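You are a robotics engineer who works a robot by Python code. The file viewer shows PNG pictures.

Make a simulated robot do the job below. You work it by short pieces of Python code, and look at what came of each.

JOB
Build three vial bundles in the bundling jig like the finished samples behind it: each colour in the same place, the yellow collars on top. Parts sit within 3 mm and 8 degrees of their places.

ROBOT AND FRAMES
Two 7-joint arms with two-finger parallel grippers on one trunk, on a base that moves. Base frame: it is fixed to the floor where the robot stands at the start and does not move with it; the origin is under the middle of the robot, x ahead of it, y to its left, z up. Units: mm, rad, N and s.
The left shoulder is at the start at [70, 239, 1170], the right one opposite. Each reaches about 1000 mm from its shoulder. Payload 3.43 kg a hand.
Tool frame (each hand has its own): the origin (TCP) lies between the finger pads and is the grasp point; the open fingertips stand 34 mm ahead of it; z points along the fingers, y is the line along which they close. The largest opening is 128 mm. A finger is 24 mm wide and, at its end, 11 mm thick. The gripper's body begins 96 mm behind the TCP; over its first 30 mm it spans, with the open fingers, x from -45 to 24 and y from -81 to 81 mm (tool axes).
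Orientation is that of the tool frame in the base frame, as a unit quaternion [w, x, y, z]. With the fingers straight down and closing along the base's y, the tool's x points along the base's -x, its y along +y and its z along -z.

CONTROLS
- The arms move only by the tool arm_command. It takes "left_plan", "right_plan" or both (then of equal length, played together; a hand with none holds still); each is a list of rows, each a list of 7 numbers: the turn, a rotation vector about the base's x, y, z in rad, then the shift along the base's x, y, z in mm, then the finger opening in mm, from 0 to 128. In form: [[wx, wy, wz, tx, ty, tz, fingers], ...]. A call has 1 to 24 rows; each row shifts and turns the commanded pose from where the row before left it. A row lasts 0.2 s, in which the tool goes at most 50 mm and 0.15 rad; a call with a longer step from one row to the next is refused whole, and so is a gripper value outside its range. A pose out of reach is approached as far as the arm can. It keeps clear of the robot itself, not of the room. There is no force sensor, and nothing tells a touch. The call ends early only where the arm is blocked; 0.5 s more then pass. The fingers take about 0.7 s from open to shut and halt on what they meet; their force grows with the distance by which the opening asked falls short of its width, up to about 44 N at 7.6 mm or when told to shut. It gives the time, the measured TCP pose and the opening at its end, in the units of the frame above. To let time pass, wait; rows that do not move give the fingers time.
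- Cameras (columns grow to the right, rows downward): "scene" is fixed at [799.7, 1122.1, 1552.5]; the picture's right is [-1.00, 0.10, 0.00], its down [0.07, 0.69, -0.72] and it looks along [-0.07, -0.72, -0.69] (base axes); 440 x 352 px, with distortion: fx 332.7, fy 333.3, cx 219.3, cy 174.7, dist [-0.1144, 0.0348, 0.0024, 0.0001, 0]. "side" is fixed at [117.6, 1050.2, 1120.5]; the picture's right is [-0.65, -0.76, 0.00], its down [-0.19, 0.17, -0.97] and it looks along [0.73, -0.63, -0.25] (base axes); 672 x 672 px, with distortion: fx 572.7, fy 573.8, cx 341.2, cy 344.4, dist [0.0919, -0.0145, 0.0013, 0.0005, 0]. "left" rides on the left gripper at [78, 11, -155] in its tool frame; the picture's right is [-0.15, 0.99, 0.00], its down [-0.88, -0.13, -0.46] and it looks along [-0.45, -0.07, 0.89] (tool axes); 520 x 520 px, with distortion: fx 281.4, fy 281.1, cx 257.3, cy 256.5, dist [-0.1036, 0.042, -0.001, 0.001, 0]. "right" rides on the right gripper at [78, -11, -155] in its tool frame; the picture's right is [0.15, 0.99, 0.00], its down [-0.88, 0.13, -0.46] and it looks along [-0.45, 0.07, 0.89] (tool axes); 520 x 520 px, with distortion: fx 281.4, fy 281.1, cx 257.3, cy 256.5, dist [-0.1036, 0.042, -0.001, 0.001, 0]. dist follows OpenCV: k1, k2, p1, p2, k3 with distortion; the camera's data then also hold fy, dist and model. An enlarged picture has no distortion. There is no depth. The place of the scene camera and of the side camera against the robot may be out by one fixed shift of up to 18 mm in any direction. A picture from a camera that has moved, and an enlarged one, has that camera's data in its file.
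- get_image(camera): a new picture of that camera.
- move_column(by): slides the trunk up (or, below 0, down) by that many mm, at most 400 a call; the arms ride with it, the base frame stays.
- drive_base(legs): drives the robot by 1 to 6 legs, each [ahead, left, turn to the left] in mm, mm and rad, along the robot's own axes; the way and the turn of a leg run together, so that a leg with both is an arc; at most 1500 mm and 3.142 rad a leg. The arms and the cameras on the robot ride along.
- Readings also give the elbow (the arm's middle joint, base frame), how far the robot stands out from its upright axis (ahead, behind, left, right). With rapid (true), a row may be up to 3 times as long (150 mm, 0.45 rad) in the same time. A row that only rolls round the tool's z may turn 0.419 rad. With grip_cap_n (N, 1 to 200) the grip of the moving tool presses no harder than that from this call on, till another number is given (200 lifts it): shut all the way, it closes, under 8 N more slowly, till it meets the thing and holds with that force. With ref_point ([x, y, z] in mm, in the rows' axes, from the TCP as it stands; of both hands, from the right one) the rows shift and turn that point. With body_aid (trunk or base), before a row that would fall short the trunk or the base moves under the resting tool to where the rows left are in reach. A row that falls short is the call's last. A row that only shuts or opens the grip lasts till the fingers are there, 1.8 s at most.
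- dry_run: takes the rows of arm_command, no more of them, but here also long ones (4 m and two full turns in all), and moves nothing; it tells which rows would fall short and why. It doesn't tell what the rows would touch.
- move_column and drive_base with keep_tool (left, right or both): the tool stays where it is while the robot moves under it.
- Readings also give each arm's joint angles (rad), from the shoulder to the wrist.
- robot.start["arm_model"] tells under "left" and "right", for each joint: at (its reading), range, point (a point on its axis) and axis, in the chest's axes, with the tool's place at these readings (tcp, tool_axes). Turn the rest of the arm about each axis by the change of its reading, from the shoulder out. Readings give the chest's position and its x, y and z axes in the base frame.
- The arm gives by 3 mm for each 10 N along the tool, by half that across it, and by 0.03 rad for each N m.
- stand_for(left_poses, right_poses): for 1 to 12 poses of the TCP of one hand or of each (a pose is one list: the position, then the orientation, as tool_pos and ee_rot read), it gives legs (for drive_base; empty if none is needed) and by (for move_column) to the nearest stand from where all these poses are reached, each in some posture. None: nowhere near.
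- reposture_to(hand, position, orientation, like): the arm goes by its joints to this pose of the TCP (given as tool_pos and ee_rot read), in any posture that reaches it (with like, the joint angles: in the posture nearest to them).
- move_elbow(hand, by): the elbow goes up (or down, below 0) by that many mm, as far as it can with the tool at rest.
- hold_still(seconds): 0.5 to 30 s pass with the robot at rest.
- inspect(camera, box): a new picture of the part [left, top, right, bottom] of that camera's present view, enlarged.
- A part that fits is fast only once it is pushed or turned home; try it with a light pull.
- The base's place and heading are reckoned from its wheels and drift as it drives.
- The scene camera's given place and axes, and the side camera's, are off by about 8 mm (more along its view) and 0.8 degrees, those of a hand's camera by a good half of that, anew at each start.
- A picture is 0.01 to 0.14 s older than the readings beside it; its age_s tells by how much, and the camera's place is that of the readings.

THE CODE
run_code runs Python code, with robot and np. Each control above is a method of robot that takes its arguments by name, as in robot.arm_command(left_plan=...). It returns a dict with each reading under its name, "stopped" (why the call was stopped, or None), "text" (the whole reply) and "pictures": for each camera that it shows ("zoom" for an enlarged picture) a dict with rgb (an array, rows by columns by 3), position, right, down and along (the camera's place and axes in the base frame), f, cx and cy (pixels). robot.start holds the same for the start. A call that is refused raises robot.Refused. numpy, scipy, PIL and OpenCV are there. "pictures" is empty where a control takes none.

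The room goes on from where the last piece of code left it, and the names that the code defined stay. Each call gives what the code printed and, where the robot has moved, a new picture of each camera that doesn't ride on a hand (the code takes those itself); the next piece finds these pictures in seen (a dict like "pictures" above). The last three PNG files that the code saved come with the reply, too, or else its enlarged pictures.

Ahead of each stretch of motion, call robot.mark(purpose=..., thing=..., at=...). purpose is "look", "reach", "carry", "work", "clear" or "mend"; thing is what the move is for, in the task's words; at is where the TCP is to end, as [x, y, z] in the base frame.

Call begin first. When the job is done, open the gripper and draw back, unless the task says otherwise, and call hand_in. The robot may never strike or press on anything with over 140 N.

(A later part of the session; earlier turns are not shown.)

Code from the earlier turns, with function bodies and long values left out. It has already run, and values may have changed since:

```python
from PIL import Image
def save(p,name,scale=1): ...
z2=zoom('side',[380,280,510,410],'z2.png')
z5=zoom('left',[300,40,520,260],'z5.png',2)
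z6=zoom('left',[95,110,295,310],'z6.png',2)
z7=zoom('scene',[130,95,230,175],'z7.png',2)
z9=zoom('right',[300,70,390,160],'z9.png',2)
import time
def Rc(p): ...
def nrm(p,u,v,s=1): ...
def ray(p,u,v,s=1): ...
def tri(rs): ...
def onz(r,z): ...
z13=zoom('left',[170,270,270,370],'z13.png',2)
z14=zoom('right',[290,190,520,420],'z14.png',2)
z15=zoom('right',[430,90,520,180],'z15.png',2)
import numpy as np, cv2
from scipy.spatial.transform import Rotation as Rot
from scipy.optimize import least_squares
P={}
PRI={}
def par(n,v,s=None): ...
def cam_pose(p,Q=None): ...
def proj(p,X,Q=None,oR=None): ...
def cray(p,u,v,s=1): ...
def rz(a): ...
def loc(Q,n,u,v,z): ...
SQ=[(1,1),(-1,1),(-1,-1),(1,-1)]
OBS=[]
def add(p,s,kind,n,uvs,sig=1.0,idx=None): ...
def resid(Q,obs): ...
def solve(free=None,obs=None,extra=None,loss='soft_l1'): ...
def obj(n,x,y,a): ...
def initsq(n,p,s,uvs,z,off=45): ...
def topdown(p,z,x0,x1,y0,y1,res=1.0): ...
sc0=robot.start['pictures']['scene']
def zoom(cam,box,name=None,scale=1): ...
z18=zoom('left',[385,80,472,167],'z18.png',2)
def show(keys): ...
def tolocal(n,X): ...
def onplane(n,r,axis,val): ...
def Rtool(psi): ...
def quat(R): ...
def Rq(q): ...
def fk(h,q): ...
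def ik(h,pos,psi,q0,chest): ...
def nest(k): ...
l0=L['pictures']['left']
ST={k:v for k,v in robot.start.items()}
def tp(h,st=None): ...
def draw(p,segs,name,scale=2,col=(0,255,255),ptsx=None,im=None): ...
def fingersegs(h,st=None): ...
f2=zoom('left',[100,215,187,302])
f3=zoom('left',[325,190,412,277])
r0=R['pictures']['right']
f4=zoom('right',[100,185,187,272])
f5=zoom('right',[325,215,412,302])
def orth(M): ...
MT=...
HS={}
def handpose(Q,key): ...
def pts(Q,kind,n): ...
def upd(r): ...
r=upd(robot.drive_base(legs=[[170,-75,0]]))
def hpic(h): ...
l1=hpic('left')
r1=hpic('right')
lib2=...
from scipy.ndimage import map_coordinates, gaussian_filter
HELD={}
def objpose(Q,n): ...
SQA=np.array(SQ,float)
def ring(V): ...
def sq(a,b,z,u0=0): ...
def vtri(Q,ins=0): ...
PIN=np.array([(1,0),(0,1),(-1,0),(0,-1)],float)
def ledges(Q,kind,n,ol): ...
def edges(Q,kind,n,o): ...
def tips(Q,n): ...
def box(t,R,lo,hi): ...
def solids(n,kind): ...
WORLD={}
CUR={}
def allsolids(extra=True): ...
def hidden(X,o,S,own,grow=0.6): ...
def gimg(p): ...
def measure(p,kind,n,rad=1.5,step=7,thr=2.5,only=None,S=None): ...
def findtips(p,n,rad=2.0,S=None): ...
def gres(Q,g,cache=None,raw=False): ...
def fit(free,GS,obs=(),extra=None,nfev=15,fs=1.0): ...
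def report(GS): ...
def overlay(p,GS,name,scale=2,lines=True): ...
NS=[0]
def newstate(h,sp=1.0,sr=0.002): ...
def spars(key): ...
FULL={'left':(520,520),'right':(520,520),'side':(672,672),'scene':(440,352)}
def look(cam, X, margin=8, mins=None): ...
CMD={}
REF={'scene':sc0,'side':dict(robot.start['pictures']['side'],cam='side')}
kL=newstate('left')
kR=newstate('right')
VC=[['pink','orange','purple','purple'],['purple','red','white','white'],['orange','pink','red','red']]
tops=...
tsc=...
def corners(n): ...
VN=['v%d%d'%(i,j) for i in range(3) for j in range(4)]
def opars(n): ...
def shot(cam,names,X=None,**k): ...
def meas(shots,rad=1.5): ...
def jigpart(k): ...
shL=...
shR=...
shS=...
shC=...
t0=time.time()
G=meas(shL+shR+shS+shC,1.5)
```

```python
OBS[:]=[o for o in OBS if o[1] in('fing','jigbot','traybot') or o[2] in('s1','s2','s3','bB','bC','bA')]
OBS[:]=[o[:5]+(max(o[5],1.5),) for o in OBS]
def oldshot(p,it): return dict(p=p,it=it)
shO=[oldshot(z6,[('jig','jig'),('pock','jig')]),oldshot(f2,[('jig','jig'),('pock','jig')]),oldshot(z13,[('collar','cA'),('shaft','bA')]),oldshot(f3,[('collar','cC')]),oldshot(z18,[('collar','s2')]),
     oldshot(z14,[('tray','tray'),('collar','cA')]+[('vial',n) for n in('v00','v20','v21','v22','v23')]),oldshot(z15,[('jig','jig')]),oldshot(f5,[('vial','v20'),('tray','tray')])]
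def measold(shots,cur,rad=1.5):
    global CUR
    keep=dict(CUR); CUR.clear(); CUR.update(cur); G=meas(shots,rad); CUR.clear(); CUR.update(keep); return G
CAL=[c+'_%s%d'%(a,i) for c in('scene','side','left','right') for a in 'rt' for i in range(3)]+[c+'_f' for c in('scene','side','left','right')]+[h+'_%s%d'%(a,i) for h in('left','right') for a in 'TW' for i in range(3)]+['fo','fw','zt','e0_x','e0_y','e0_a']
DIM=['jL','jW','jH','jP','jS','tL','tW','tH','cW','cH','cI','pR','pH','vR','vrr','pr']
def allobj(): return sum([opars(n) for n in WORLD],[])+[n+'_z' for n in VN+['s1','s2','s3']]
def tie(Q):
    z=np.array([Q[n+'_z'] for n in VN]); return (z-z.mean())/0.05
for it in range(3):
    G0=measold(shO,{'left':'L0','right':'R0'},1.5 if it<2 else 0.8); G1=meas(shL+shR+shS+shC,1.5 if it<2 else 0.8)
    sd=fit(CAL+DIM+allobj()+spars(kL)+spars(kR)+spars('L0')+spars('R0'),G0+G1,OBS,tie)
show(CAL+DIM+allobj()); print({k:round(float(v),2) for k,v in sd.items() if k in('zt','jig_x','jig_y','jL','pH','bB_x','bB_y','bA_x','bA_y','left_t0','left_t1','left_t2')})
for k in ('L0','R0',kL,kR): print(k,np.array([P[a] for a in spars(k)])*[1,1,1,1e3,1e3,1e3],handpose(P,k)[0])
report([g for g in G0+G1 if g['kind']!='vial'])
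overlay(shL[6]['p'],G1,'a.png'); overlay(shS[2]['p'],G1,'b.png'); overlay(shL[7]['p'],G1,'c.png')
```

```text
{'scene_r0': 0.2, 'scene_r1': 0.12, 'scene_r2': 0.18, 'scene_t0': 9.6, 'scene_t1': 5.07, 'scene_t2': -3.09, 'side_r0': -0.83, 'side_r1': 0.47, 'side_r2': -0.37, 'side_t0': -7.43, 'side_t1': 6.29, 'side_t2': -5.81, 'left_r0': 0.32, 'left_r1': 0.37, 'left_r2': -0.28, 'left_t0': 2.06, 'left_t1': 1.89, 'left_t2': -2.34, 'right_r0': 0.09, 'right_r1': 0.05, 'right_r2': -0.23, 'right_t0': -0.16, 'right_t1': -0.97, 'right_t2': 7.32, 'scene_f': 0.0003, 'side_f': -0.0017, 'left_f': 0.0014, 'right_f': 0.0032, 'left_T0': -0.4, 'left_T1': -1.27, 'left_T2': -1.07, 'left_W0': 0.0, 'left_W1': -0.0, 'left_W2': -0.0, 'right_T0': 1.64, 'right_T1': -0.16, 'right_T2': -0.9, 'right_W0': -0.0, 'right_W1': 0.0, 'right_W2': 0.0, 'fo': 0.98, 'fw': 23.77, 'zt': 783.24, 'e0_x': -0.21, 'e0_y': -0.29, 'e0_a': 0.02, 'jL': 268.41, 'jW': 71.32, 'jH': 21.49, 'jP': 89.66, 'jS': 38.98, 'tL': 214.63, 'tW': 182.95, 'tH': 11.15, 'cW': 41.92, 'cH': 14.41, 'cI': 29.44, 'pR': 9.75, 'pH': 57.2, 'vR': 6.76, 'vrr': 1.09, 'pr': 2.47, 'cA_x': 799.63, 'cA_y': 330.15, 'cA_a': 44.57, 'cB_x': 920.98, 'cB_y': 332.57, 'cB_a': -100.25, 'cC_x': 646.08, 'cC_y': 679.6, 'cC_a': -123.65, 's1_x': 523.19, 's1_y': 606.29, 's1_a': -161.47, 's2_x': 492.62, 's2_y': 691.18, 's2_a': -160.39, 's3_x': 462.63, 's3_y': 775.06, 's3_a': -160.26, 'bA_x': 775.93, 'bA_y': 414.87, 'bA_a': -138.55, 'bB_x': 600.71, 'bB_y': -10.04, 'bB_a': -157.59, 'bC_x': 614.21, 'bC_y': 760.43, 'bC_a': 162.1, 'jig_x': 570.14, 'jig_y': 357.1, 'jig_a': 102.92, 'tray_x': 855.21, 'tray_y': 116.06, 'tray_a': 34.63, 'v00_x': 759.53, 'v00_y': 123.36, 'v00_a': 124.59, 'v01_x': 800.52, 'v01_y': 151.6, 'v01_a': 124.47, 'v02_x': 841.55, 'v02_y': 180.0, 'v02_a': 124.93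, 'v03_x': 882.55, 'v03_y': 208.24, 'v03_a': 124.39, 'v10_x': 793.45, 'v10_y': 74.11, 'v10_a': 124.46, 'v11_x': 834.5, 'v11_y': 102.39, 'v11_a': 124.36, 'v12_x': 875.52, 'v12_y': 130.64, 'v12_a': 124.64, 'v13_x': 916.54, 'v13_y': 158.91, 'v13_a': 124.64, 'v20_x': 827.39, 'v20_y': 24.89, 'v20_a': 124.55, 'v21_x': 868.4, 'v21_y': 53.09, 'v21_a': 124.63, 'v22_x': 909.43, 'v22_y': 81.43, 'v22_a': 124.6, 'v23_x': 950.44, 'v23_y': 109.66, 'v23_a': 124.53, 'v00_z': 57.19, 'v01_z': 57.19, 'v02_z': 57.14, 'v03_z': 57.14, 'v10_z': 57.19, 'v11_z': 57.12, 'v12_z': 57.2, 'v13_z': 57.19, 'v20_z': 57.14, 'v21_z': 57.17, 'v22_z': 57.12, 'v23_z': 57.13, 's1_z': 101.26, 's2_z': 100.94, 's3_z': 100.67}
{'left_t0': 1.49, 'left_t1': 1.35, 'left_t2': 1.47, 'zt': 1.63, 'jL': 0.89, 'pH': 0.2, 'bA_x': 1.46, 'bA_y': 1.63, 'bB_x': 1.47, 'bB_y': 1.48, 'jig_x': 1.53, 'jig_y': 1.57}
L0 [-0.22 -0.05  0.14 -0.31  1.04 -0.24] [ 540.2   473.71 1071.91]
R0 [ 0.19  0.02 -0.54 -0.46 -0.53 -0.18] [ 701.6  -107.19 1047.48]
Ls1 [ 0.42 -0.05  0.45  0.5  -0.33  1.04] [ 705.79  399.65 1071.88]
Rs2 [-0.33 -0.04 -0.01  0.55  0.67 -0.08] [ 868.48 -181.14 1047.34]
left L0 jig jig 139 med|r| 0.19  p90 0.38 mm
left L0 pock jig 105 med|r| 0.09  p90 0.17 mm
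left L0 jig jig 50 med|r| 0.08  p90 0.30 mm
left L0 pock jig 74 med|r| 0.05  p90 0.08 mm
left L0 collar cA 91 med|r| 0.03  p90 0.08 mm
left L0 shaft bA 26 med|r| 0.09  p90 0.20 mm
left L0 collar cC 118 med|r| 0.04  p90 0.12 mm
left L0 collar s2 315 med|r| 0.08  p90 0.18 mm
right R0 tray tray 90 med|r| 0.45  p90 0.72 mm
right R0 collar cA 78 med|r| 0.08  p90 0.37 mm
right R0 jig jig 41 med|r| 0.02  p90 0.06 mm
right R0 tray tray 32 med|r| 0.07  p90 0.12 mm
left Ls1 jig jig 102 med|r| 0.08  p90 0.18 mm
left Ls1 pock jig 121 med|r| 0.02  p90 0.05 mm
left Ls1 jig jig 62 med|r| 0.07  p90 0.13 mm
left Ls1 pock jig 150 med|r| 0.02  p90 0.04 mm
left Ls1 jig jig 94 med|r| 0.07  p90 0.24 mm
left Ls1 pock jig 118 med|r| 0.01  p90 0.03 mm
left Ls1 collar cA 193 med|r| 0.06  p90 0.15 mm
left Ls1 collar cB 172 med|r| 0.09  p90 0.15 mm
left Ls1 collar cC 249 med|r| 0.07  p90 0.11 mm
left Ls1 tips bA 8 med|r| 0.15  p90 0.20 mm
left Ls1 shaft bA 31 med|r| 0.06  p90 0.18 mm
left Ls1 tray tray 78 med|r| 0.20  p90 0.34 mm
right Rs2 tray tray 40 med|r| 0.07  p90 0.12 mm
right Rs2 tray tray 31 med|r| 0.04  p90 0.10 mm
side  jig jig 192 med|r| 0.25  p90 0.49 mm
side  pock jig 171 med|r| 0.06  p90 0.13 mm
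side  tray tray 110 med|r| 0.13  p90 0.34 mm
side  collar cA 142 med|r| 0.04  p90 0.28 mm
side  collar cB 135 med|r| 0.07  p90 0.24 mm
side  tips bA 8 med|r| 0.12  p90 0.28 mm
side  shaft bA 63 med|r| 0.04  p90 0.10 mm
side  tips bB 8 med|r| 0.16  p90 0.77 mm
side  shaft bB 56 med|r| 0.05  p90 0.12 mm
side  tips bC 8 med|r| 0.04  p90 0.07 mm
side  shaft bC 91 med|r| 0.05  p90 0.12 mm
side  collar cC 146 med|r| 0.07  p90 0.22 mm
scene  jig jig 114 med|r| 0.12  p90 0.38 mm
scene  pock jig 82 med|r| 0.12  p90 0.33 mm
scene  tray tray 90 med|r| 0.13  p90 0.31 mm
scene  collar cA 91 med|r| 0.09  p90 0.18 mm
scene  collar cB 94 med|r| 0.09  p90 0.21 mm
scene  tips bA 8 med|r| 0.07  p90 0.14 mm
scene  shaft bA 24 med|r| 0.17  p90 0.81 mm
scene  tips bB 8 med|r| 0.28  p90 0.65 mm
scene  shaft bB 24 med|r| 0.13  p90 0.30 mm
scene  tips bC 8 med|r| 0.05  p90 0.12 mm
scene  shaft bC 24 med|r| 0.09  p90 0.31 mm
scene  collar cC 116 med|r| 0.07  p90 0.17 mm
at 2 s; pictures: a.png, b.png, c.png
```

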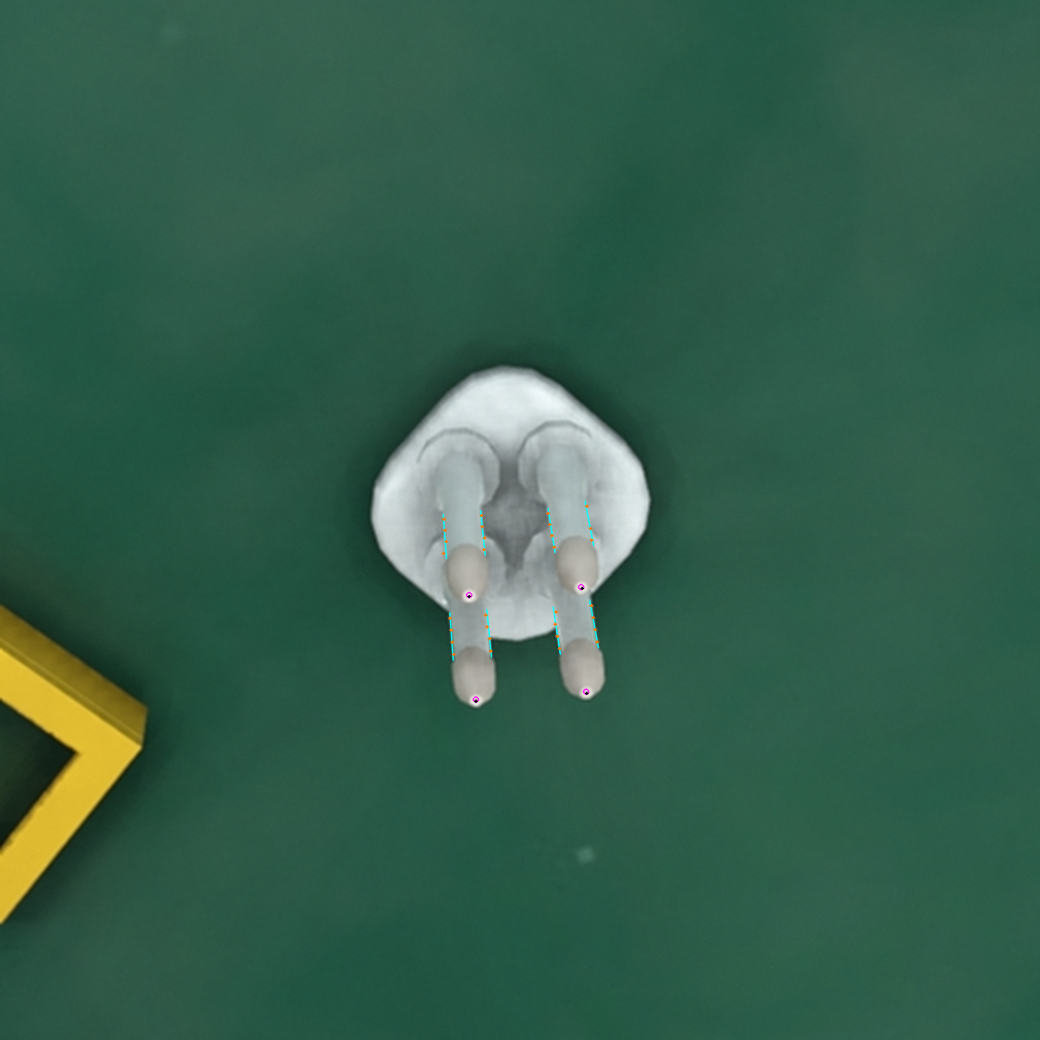

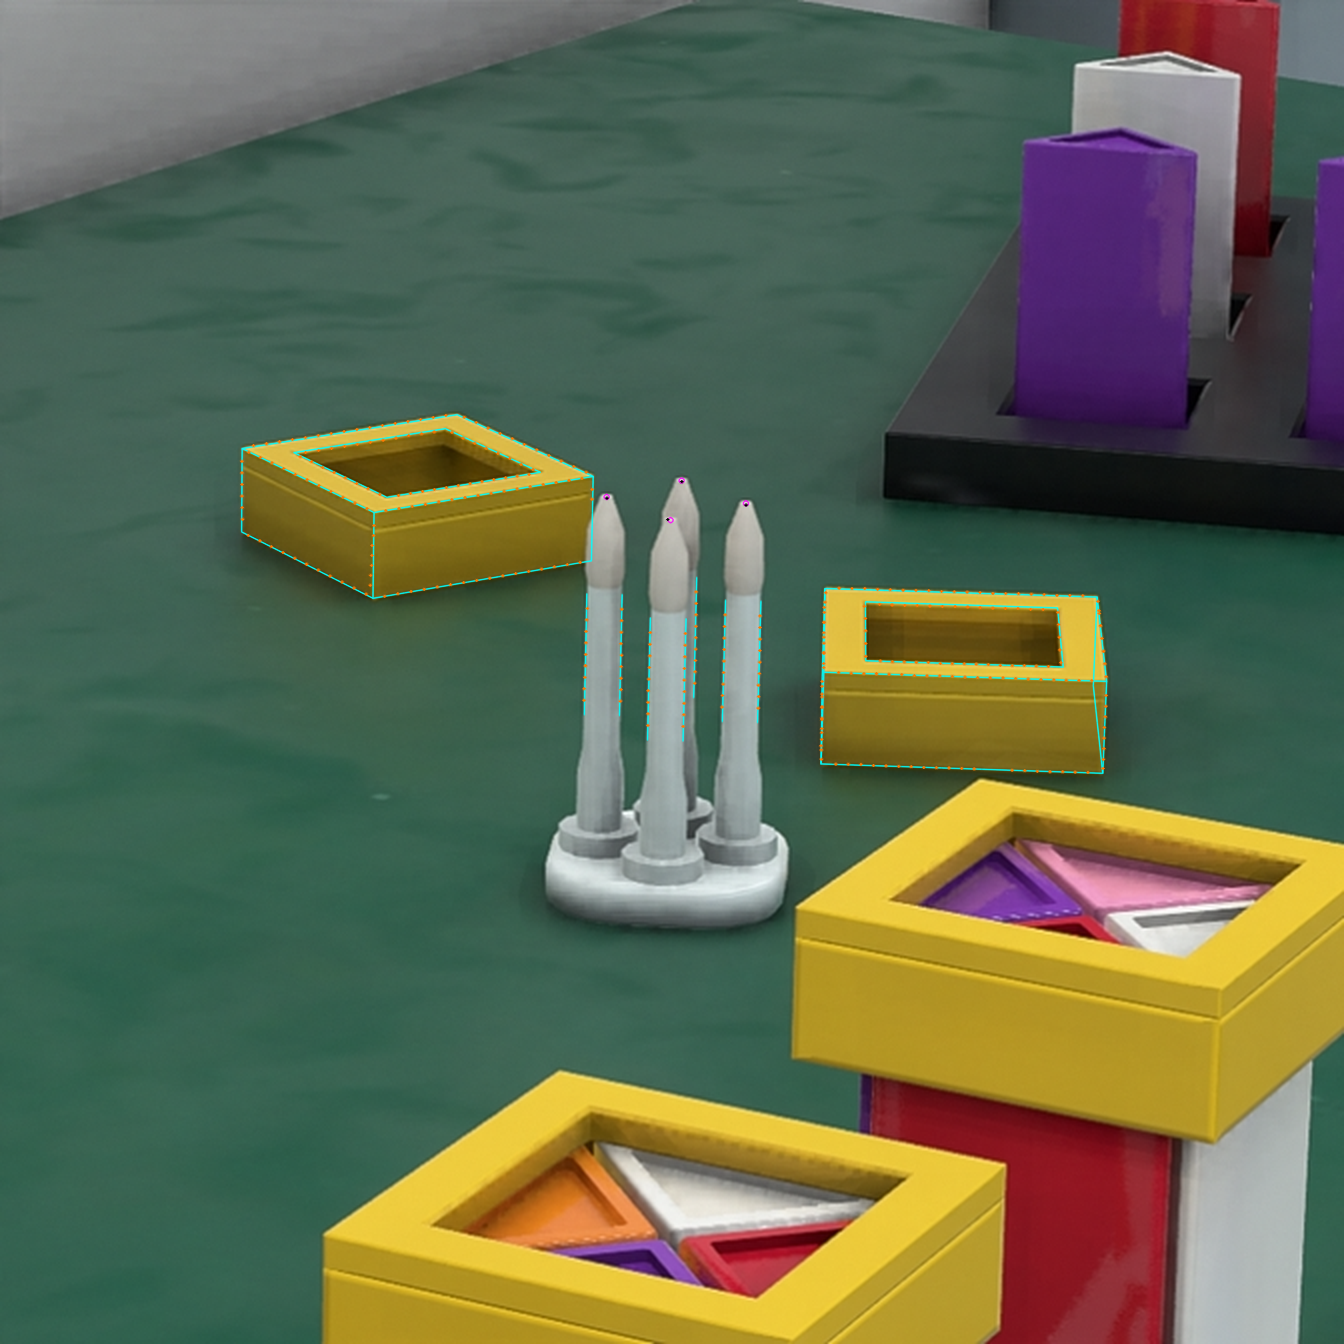

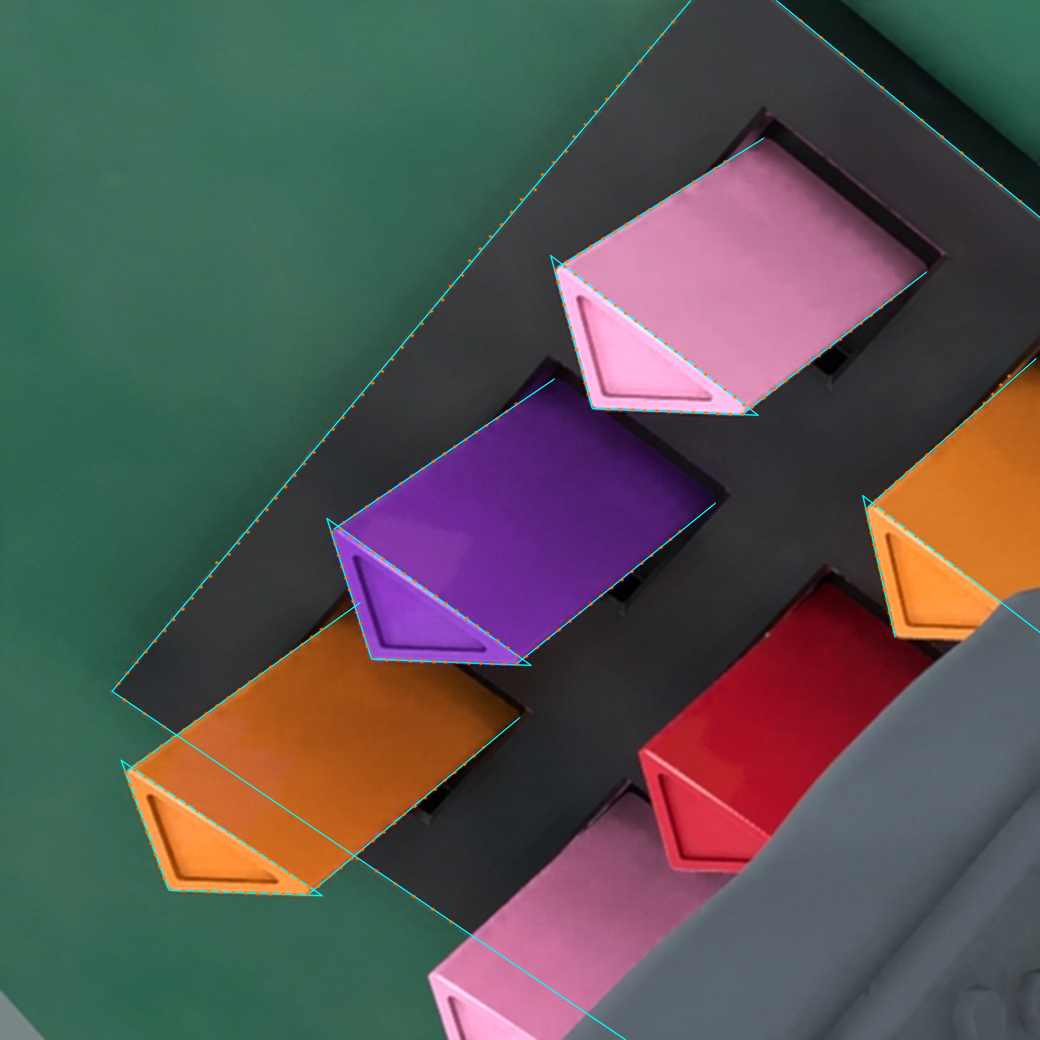

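```python
for uv,ab in [((296,47),(-1,1)),((423,250),(-1,-1)),((592,183),(1,-1)),((388,281),(-1,-1)),((248,62),(-1,1))]:
    def f(x): return proj(f2,loc(P,'jig',-P['jP']+ab[0]*x[0]/2,ab[1]*x[0]/2,x[1]))[0]-(np.array(uv)+.5)/2+.5
    s=least_squares(f,[34,8]); print(uv,s.x)
for uv,ab in [((296,47),(-1,1)),((423,250),(-1,-1)),((592,183),(1,-1))]:
    print([ (z,(tolocal('jig',onz(cray(f2,*uv,2),P['zt']+z))+[P['jP'],0,0])[:2]) for z in (4,6,8,10)])
lib3=r'''
def now(h):
    return handpose(P,CUR[h])
def psi_of(R): return np.degrees(np.arctan2(-R[0,1],R[1,1]))
def rows_for(h,wps,Rend=None,turn=None,w0=None,w1=None,wat=0.0,blend=35,vmax=235,acc=520,slow=(),rot_in=(0,1),start=None,vend=0):
    # wps: TCP points after the present one; turn: yaw in deg (signed) to reach Rend; rot_in: range of path length (mm from start, mm from end) kept free of turning
    p0,R0=now(h) if start is None else start
    W=[np.array(p0,float)]+[np.array(w,float) for w in wps]; D=[W[0]]
    for i in range(1,len(W)-1):
        a,b,c=W[i-1],W[i],W[i+1]; bl=blend[i-1] if np.ndim(blend) else blend
        la,lc=np.linalg.norm(b-a),np.linalg.norm(c-b)
        ra=min(bl,la*(0.5 if i>1 else 1.0)); rc=min(bl,lc*(0.5 if i<len(W)-2 else 1.0))
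        A=b+(a-b)*ra/la; C=b+(c-b)*rc/lc
        for t in np.linspace(0,1,15): D.append((1-t)**2*A+2*t*(1-t)*b+t*t*C)
    D.append(W[-1]); D=np.array(D); s=np.r_[0,np.cumsum(np.linalg.norm(np.diff(D,axis=0),axis=1)+1e-6)]; Ls=s[-1]
    S=np.linspace(0,Ls,600); X=np.stack([np.interp(S,s,D[:,k]) for k in range(3)],1); ds=S[1]
    if Rend is None: Rend=R0
    dpsi=(psi_of(Rend)-psi_of(R0)+180)%360-180
    if turn is not None: dpsi+=360*round((turn-dpsi)/360)
    tilt=Rot.from_matrix(rz(np.radians(dpsi)).T@Rend@R0.T).as_rotvec()
    a,b=rot_in[0],Ls-rot_in[1]
    if b<=a: a,b=0,Ls
    u=np.clip((S-a)/(b-a),0,1); du=np.gradient(u,ds)
    v=np.minimum(vmax,0.735/(abs(np.radians(dpsi))*du+np.linalg.norm(tilt)*du+1e-9))
    for s0,s1,vv in slow:
        s0=Ls+s0 if s0<0 else s0; s1=Ls+s1 if s1<=0 else s1
        v=np.where((S>=s0)&(S<=s1),np.minimum(v,vv),v)
    v[0]=min(v[0],15);v[-1]=min(v[-1],max(vend,8))
    for i in range(1,600): v[i]=min(v[i],np.sqrt(v[i-1]**2+2*acc*ds))
    for i in range(598,-1,-1): v[i]=min(v[i],np.sqrt(v[i+1]**2+2*acc*ds))
    T=np.r_[0,np.cumsum(2*ds/(v[1:]+v[:-1]))]; N=max(1,int(np.ceil(T[-1]/0.2-1e-6))); tt=np.linspace(0,T[-1],N+1)
    Xn=np.stack([np.interp(tt,T,X[:,k]) for k in range(3)],1); un=np.interp(tt,T,u); sn=np.interp(tt,T,S)
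    Rs=[rz(np.radians(dpsi)*k)@Rot.from_rotvec(tilt*k).as_matrix() for k in un]
    w0=GRIP[h] if w0 is None else w0; w1=w0 if w1 is None else w1
    return [[*map(float,Rot.from_matrix(Rs[i+1]@Rs[i].T).as_rotvec()),*map(float,Xn[i+1]-Xn[i]),float(w1 if sn[i]>=wat else w0)] for i in range(N)]
GRIP={'left':128,'right':128}
def still(w,n=1): return [[0,0,0,0,0,0,float(w)] for i in range(n)]
LOG=[]
def go(h,rows,rows2=None,**kw):
    o='right' if h=='left' else 'left'; before=now(h)
    if rows2 is not None:
        n=max(len(rows),len(rows2)); rows=rows+still(rows[-1][6],n-len(rows)); rows2=rows2+still(rows2[-1][6],n-len(rows2))
    for i in range(0,len(rows),24):
        a={h+'_plan':rows[i:i+24]}
        if rows2 is not None: a[o+'_plan']=rows2[i:i+24]
        r=upd(robot.arm_command(**a,**kw))
        if r.get('stopped'): print(r['text']); break
    GRIP[h]=rows[-1][6]
    if rows2 is not None: GRIP[o]=rows2[-1][6]; newstate(o)
    k=newstate(h); t,R=now(h); want=before[0]+np.array(rows)[:,3:6].sum(0)
    print('%s %s rows %d t=%.1f at'%(k,h,len(rows),ST['time']),t,'psi %.2f'%psi_of(R),'tilt mrad',R[:2,2]*1e3,'miss',t-want,'w',ST[h+'_gripper_width'],'q',np.array(ST[h+'_joint angles']))
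    return r
def dry(h,rows):
    r=robot.dry_run(**{h+'_plan':rows[:24]}); print(len(rows),'rows:',r['text'][:600])
def gpose(n,dz,psi,dx=0):
    t,R=objpose(P,n); return t+R@np.array([dx,0,dz]),Rtool(psi)
'''
exec(lib3)
t,Rg=gpose('bA',60,np.degrees(P['bA_a'])+135)
rows=rows_for('left',[t+[0,0,90],t+[0,0,45]],Rg,w1=45,rot_in=(0,20)); print(np.array(rows)); dry('left',rows)
t2,Rg2=gpose('bB',60,np.degrees(P['bB_a'])+135)
rows2=rows_for('right',[t2+[0,0,110],t2+[0,0,45]],Rg2,w1=45,rot_in=(0,20)); dry('right',rows2)
```

```text
(296, 47) [32.07 10.21]
(423, 250) [36.31  6.69]
(592, 183) [31.66 16.32]
(388, 281) [35.44 19.87]
(248, 62) [35.71 19.82]
[(4, array([-19.71,  15.2 ])), (6, array([-18.53,  15.47])), (8, array([-17.35,  15.74])), (10, array([-16.16,  16.01]))]
[(4, array([-19.75, -18.72])), (6, array([-18.57, -18.3 ])), (8, array([-17.39, -17.88])), (10, array([-16.21, -17.45]))]
[(4, array([  9.36, -18.44])), (6, array([ 10.41, -18.01])), (8, array([ 11.46, -17.59])), (10, array([ 12.51, -17.17]))]
[[  0.    -0.    -0.     4.99   1.08  -9.87  45.  ]
 [  0.    -0.    -0.01  12.55   2.72 -24.81  45.  ]
 [  0.    -0.    -0.01  18.52   4.02 -36.61  45.  ]
 [  0.    -0.    -0.01  18.97   4.11 -37.55  45.  ]
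 [  0.    -0.    -0.01  12.76   2.77 -38.44  45.  ]
 [  0.    -0.    -0.01   2.35   0.51 -26.53  45.  ]
 [  0.     0.     0.     0.     0.    -9.85  45.  ]]
7 rows: every row is in reach
11 rows: every row is in reach
at 2 s; pictures: scene, side
```

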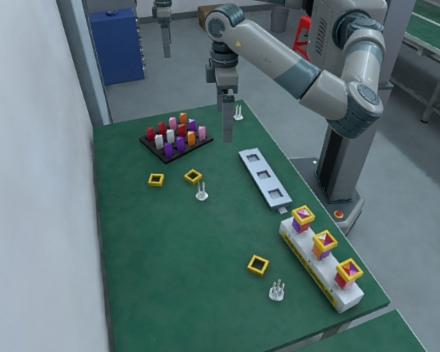

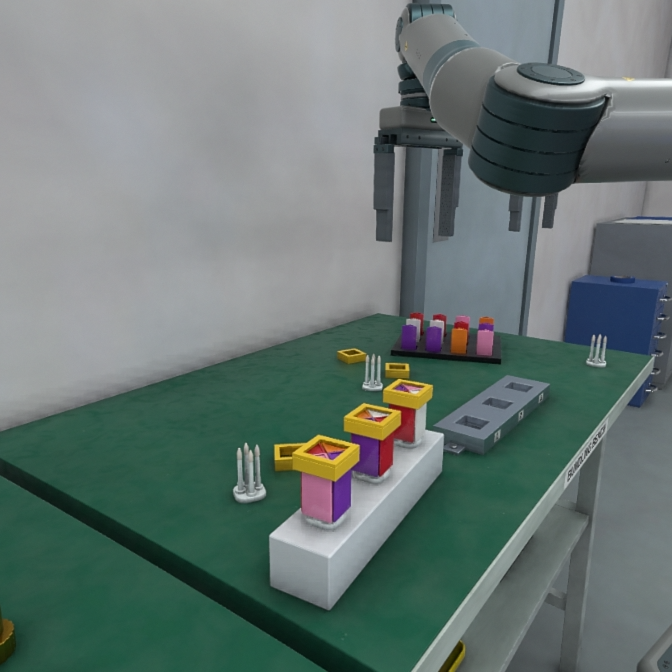

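```python
par('jF',7.5,0.5)
robot.mark(purpose='reach',thing='pin base for bundle 2',at=t.round(1).tolist())
go('left',rows)
ALLG=G0+G1; STATES=['L0','R0',kL,kR]
sh=[shot('left',['bA']),shot('left',['cA']),shot('left',['cB'])]
k=CUR['left']
G=meas(sh,3.0); fit(spars(k),G); G=meas(sh,1.0); fit(spars(k),G); report(G)
print(np.array([P[a] for a in spars(k)])*[1,1,1,1e3,1e3,1e3],now('left')[0],ST['left_tool_pos'])
save(HS[k]['pic'],'a.png',2)
fs=look('side',np.array(fingersegs('left')).reshape(-1,3)); 
def fsegs(key):
    t,R=handpose(P,key); w=HS[key]['w']/2+P['fo']; S=[]; a=P['fw']/2
    for s in (1,-1):
        c=[t+R@np.array(v) for v in [(a,s*w,-10),(a,s*w,34),(-a,s*w,34),(-a,s*w,-10)]]
        S+=[(c[0],c[1]),(c[1],c[2]),(c[2],c[3])]
    return S
draw(fs,fsegs(k),'b.png',1.5)
im=overlay(sh[0]['p'],G,None); draw(sh[0]['p'],fsegs(k),'c.png',2,im=im)
```

```text
Ls3 left rows 7 t=5.2 at [773.3  413.12 889.04] psi -3.66 tilt mrad [ 1.57 -2.99] miss [-2.64 -1.75  0.81] w 44.7 q [ 1.27  1.1  -1.26  1.58  1.44 -1.61  0.39]
left Ls3 tips bA 4 med|r| 0.62  p90 1.10 mm
left Ls3 collar cA 167 med|r| 0.07  p90 0.10 mm
[ 0.33 -0.14 -0.    0.9  -0.12  0.24] [773.63 412.97 889.04] [772.3, 414.9, 887.8]
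at 5 s; pictures: scene, side, a.png, b.png, c.png
```

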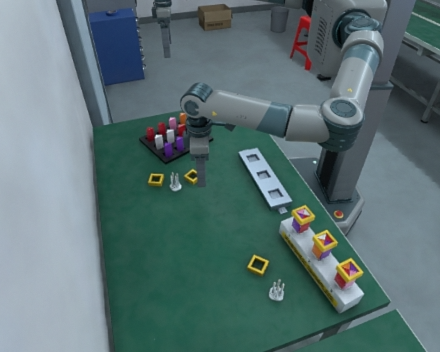

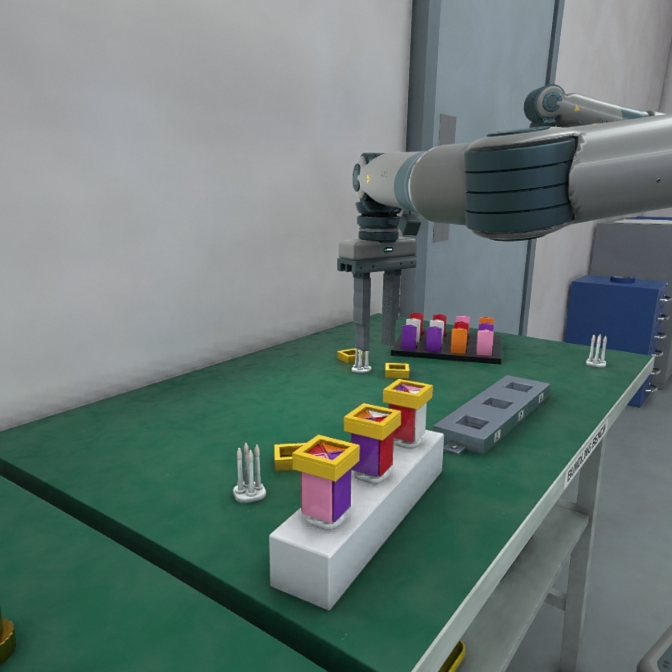

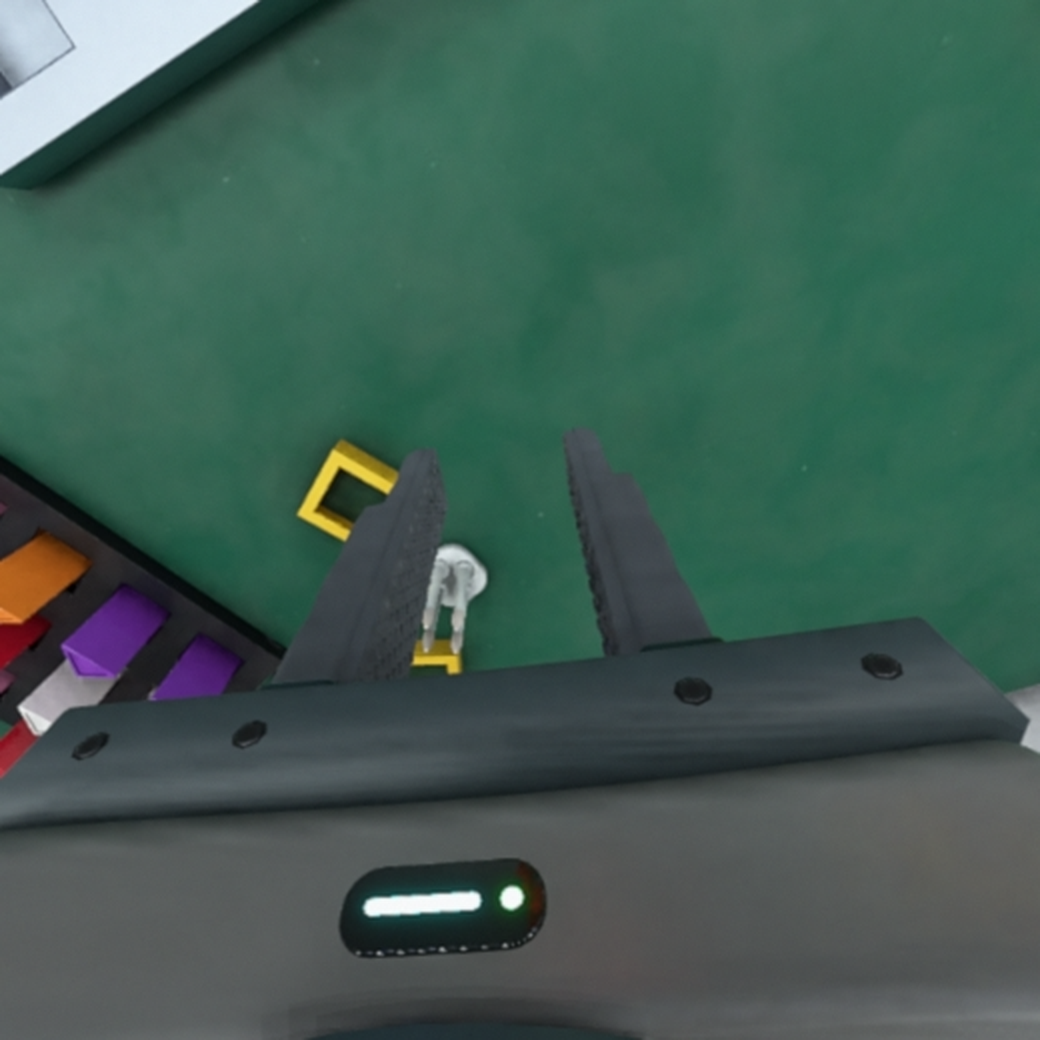

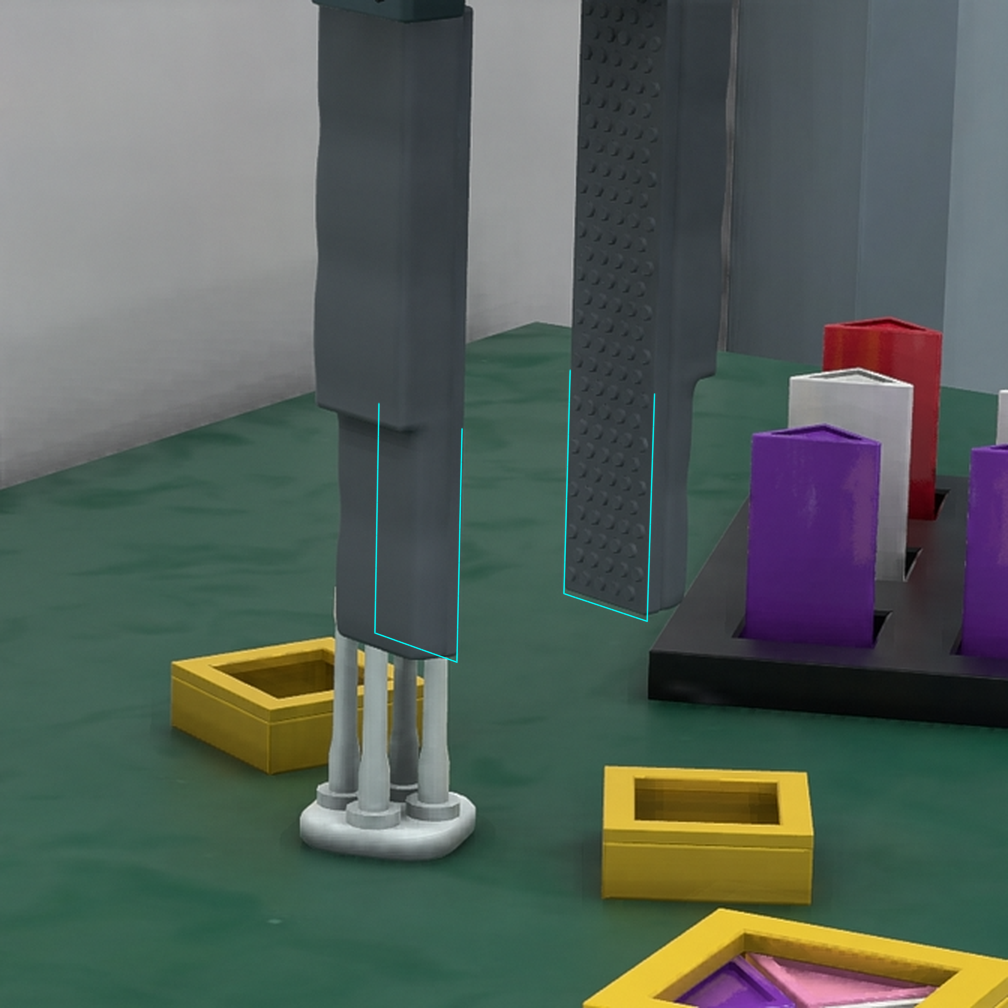

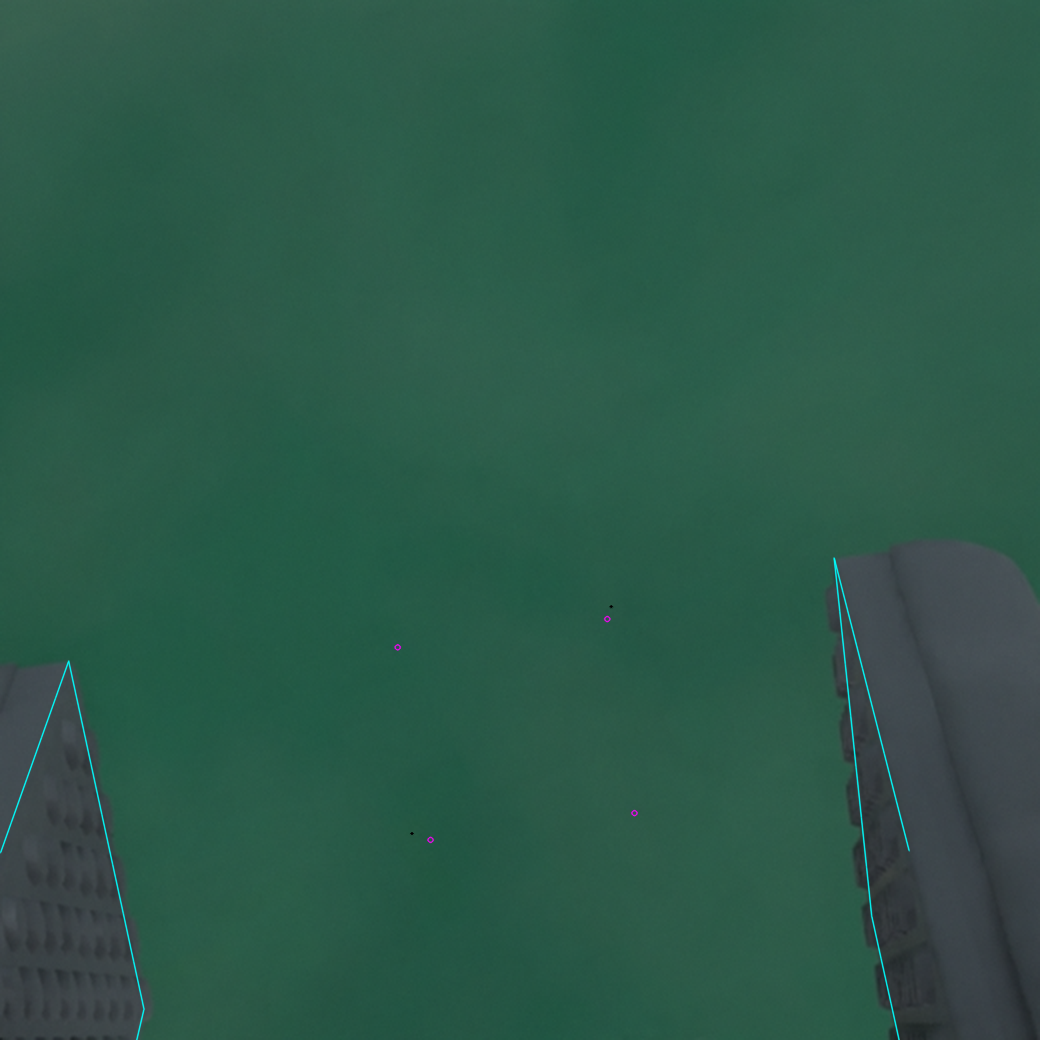

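```python
print({k:ST[k] for k in ('chest position','trunk travel left (down, up)','left_elbow')})
zs=zoom('scene',[140,155,220,219],'a.png',2)
zl=zoom('left',[180,255,267,342],'b.png',2); zl['pose']=CUR['left']; zl['tcp']=HS[CUR['left']]['tcp']
print(onz(cray(HS[CUR['left']]['pic'],455,575,2),P['zt']+5), onz(cray(fs,388,832,1.5),P['zt']+5))
```

```text
{'chest position': [173.2, -74.8, 1171.0], 'trunk travel left (down, up)': [-650.0, 290.0], 'left_elbow': [452.3, 533.1, 1114.7]}
[855.36 367.   788.24] [846.6  375.03 788.24]
at 5 s; pictures: a.png, b.png
```

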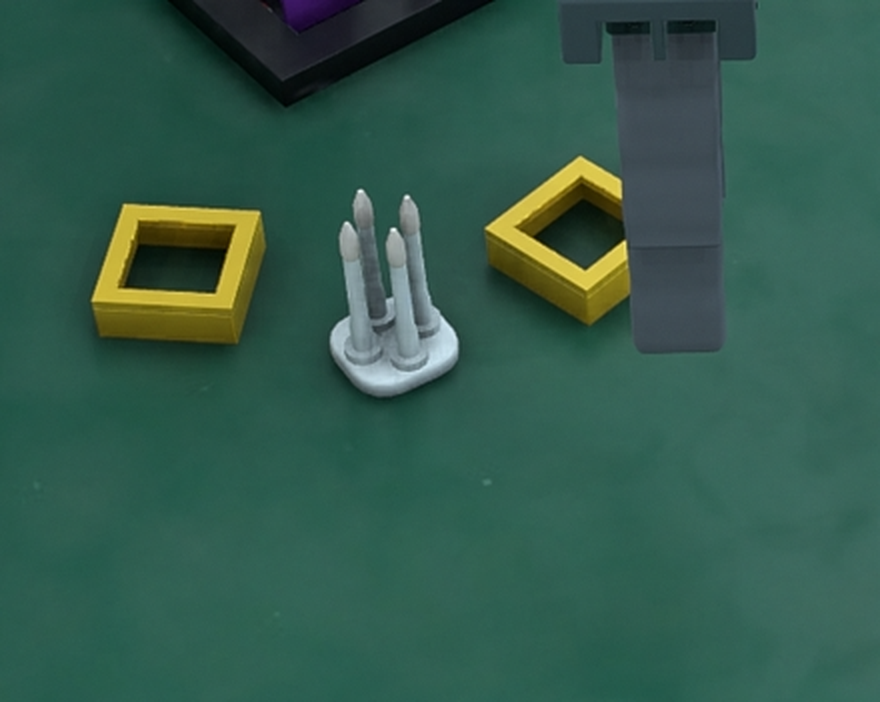

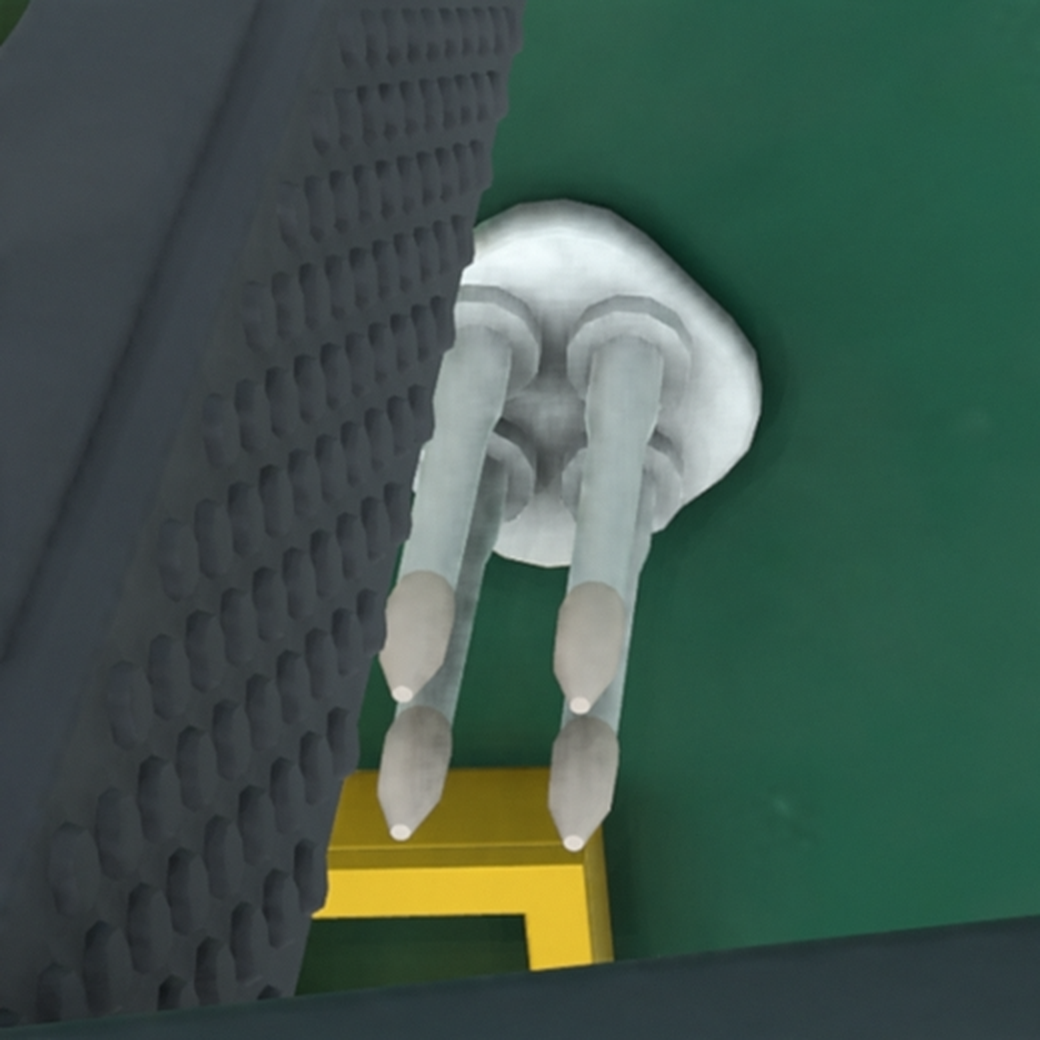

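```python
WORLD.pop('bA'); initsq('bA2',zl,2,[(402,694),(580,705),(573,843),(400,832)],P['zt']+P['pH'],0); WORLD['bA2']='base'
k=CUR['left']
for a in spars(k): P[a]=0
sh=[shot('left',['bA2','cB'],corners('bA2')),shot('left',['cA']),shot('left',['v02','v03','v01','tray'],np.r_[corners('v02'),corners('v03')]),shot('left',['jig'],np.array([loc(P,'jig',u,v,21) for u in(-134,-60) for v in(-36,0)])),shot('side',['bA2','cA','cB']),shot('scene',['bA2','cA','cB'])]
for rad in (2,1): G=meas(sh,rad); fit(spars(k)+opars('bA2'),G)
report(G); show(opars('bA2')); print(np.array([P[a] for a in spars(k)])*[1,1,1,1e3,1e3,1e3],now('left')[0])
ALLG+=G; STATES.append(k)
chk=meas([shot('side',['bB']),shot('side',['bC','cC']),shot('side',VN)],1.5); report(chk)
```

```text
left Ls3 tips bA2 2 med|r| 0.13  p90 0.19 mm
left Ls3 shaft bA2 52 med|r| 0.04  p90 0.11 mm
left Ls3 collar cA 167 med|r| 0.08  p90 0.12 mm
left Ls3 vial v02 80 med|r| 0.04  p90 0.11 mm
left Ls3 vial v03 9 med|r| 0.14  p90 0.16 mm
left Ls3 vial v01 19 med|r| 0.09  p90 0.14 mm
left Ls3 tray tray 28 med|r| 0.01  p90 0.03 mm
left Ls3 jig jig 26 med|r| 0.06  p90 0.06 mm
left Ls3 pock jig 38 med|r| 0.06  p90 0.08 mm
side  shaft bA2 43 med|r| 0.04  p90 0.08 mm
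side  collar cA 142 med|r| 0.06  p90 0.20 mm
side  collar cB 87 med|r| 0.09  p90 0.17 mm
scene  tips bA2 8 med|r| 0.03  p90 0.07 mm
scene  shaft bA2 32 med|r| 0.06  p90 0.24 mm
scene  collar cA 67 med|r| 0.10  p90 0.20 mm
scene  collar cB 94 med|r| 0.10  p90 0.20 mm
{'bA2_x': 857.62, 'bA2_y': 364.81, 'bA2_a': -151.31}
[0.23 0.03 0.57 1.51 1.16 1.05] [773.53 413.14 889.61]
side  tips bB 6 med|r| 0.12  p90 0.18 mm
side  shaft bB 56 med|r| 0.05  p90 0.39 mm
side  tips bC 8 med|r| 0.03  p90 0.06 mm
side  shaft bC 91 med|r| 0.05  p90 0.12 mm
side  collar cC 146 med|r| 0.07  p90 0.24 mm
side  vial v00 71 med|r| 0.10  p90 0.29 mm
side  vial v01 70 med|r| 0.07  p90 0.26 mm
side  vial v02 67 med|r| 0.13  p90 0.33 mm
side  vial v03 67 med|r| 0.11  p90 0.40 mm
side  vial v10 40 med|r| 0.21  p90 0.55 mm
side  vial v11 53 med|r| 0.14  p90 0.47 mm
side  vial v12 52 med|r| 0.08  p90 0.26 mm
side  vial v13 50 med|r| 0.11  p90 0.60 mm
side  vial v20 38 med|r| 0.15  p90 0.50 mm
side  vial v21 50 med|r| 0.14  p90 0.57 mm
side  vial v22 49 med|r| 0.13  p90 0.57 mm
side  vial v23 48 med|r| 0.16  p90 0.64 mm
at 5 s; pictures: 075_zoom.png, 076_zoom.png, 077_zoom.png
```

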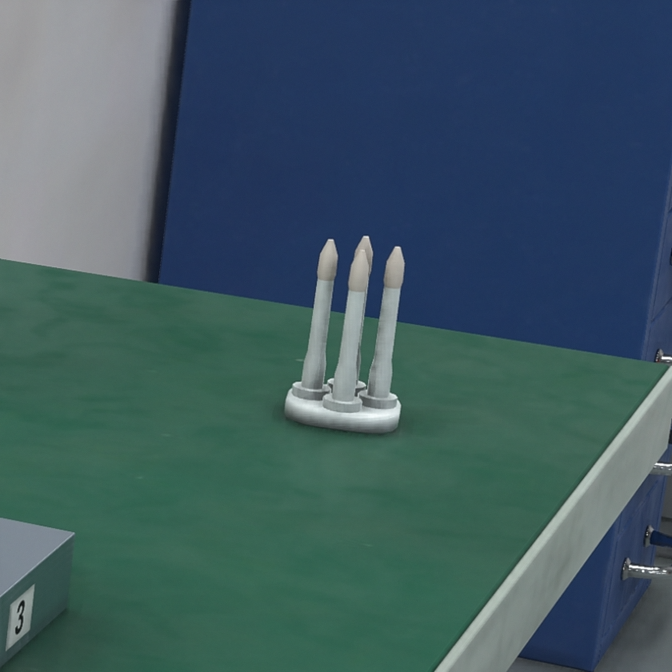

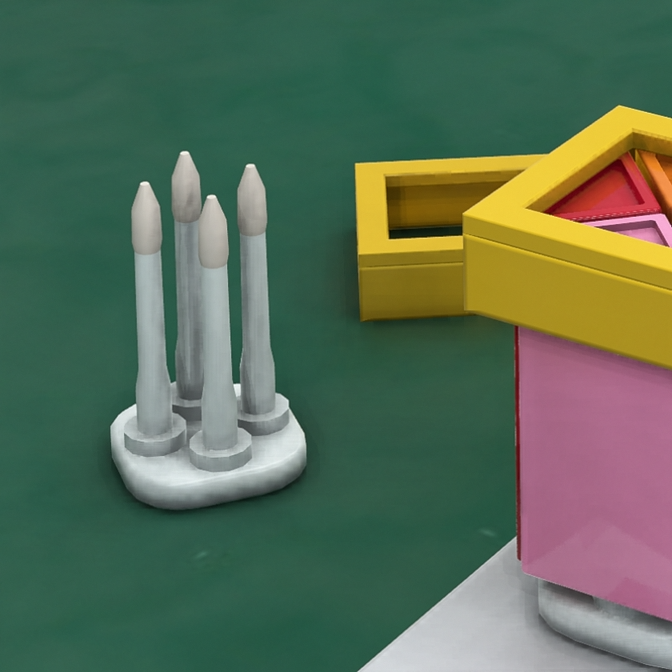

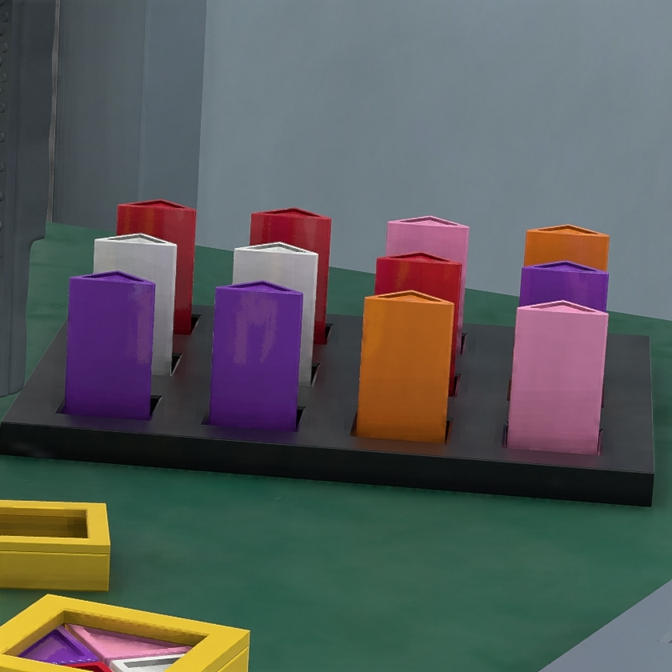

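```python
t,Rg=gpose('bA2',60,np.degrees(P['bA2_a'])+135)
robot.mark(purpose='reach',thing='pin base for bundle 2',at=t.round(1).tolist())
go('left',rows_for('left',[t+[0,0,45]],Rg))
def locate(h,sh,free=(),rads=(2.5,1.0),rep=True):
    k=CUR[h]
    for rad in rads: G=meas(sh,rad); sd=fit(spars(k)+list(free),G)
    if rep: report(G)
    t,R=now(h); print(k,'corr',np.array([P[a] for a in spars(k)])*[1,1,1,1e3,1e3,1e3],'tcp',t,'psi %.2f'%psi_of(R),'tilt',R[:2,2]*1e3)
    return G
sh=[shot('left',['bA2']),shot('left',['cA']),shot('left',['cB']),shot('left',['v02','v03','v01','tray'],np.r_[corners('v02'),corners('v03')])]
G=locate('left',sh); print('target',t)
overlay(sh[0]['p'],G,'a.png',1.5)
```

```text
Ls4 left rows 5 t=6.8 at [858.44 365.68 887.03] psi -16.31 tilt mrad [2.21 2.89] miss [ 0.82  0.86 -1.21] w 44.7 q [ 1.34  0.87 -1.29  1.31  1.4  -1.62  0.13]
left Ls4 tips bA2 8 med|r| 0.05  p90 0.12 mm
left Ls4 shaft bA2 52 med|r| 0.06  p90 0.10 mm
left Ls4 collar cA 375 med|r| 0.03  p90 0.09 mm
left Ls4 collar cB 301 med|r| 0.07  p90 0.12 mm
left Ls4 vial v02 96 med|r| 0.06  p90 0.13 mm
left Ls4 vial v03 88 med|r| 0.08  p90 0.12 mm
left Ls4 vial v01 15 med|r| 0.14  p90 0.16 mm
left Ls4 tray tray 30 med|r| 0.01  p90 0.03 mm
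Ls4 corr [ 0.6  -0.31  1.09  1.67  0.46  1.28] tcp [859.05 365.36 888.12] psi -16.24 tilt [1.75 4.57]
target [857.62 364.81 843.24]
at 7 s; pictures: scene, side, a.png
```

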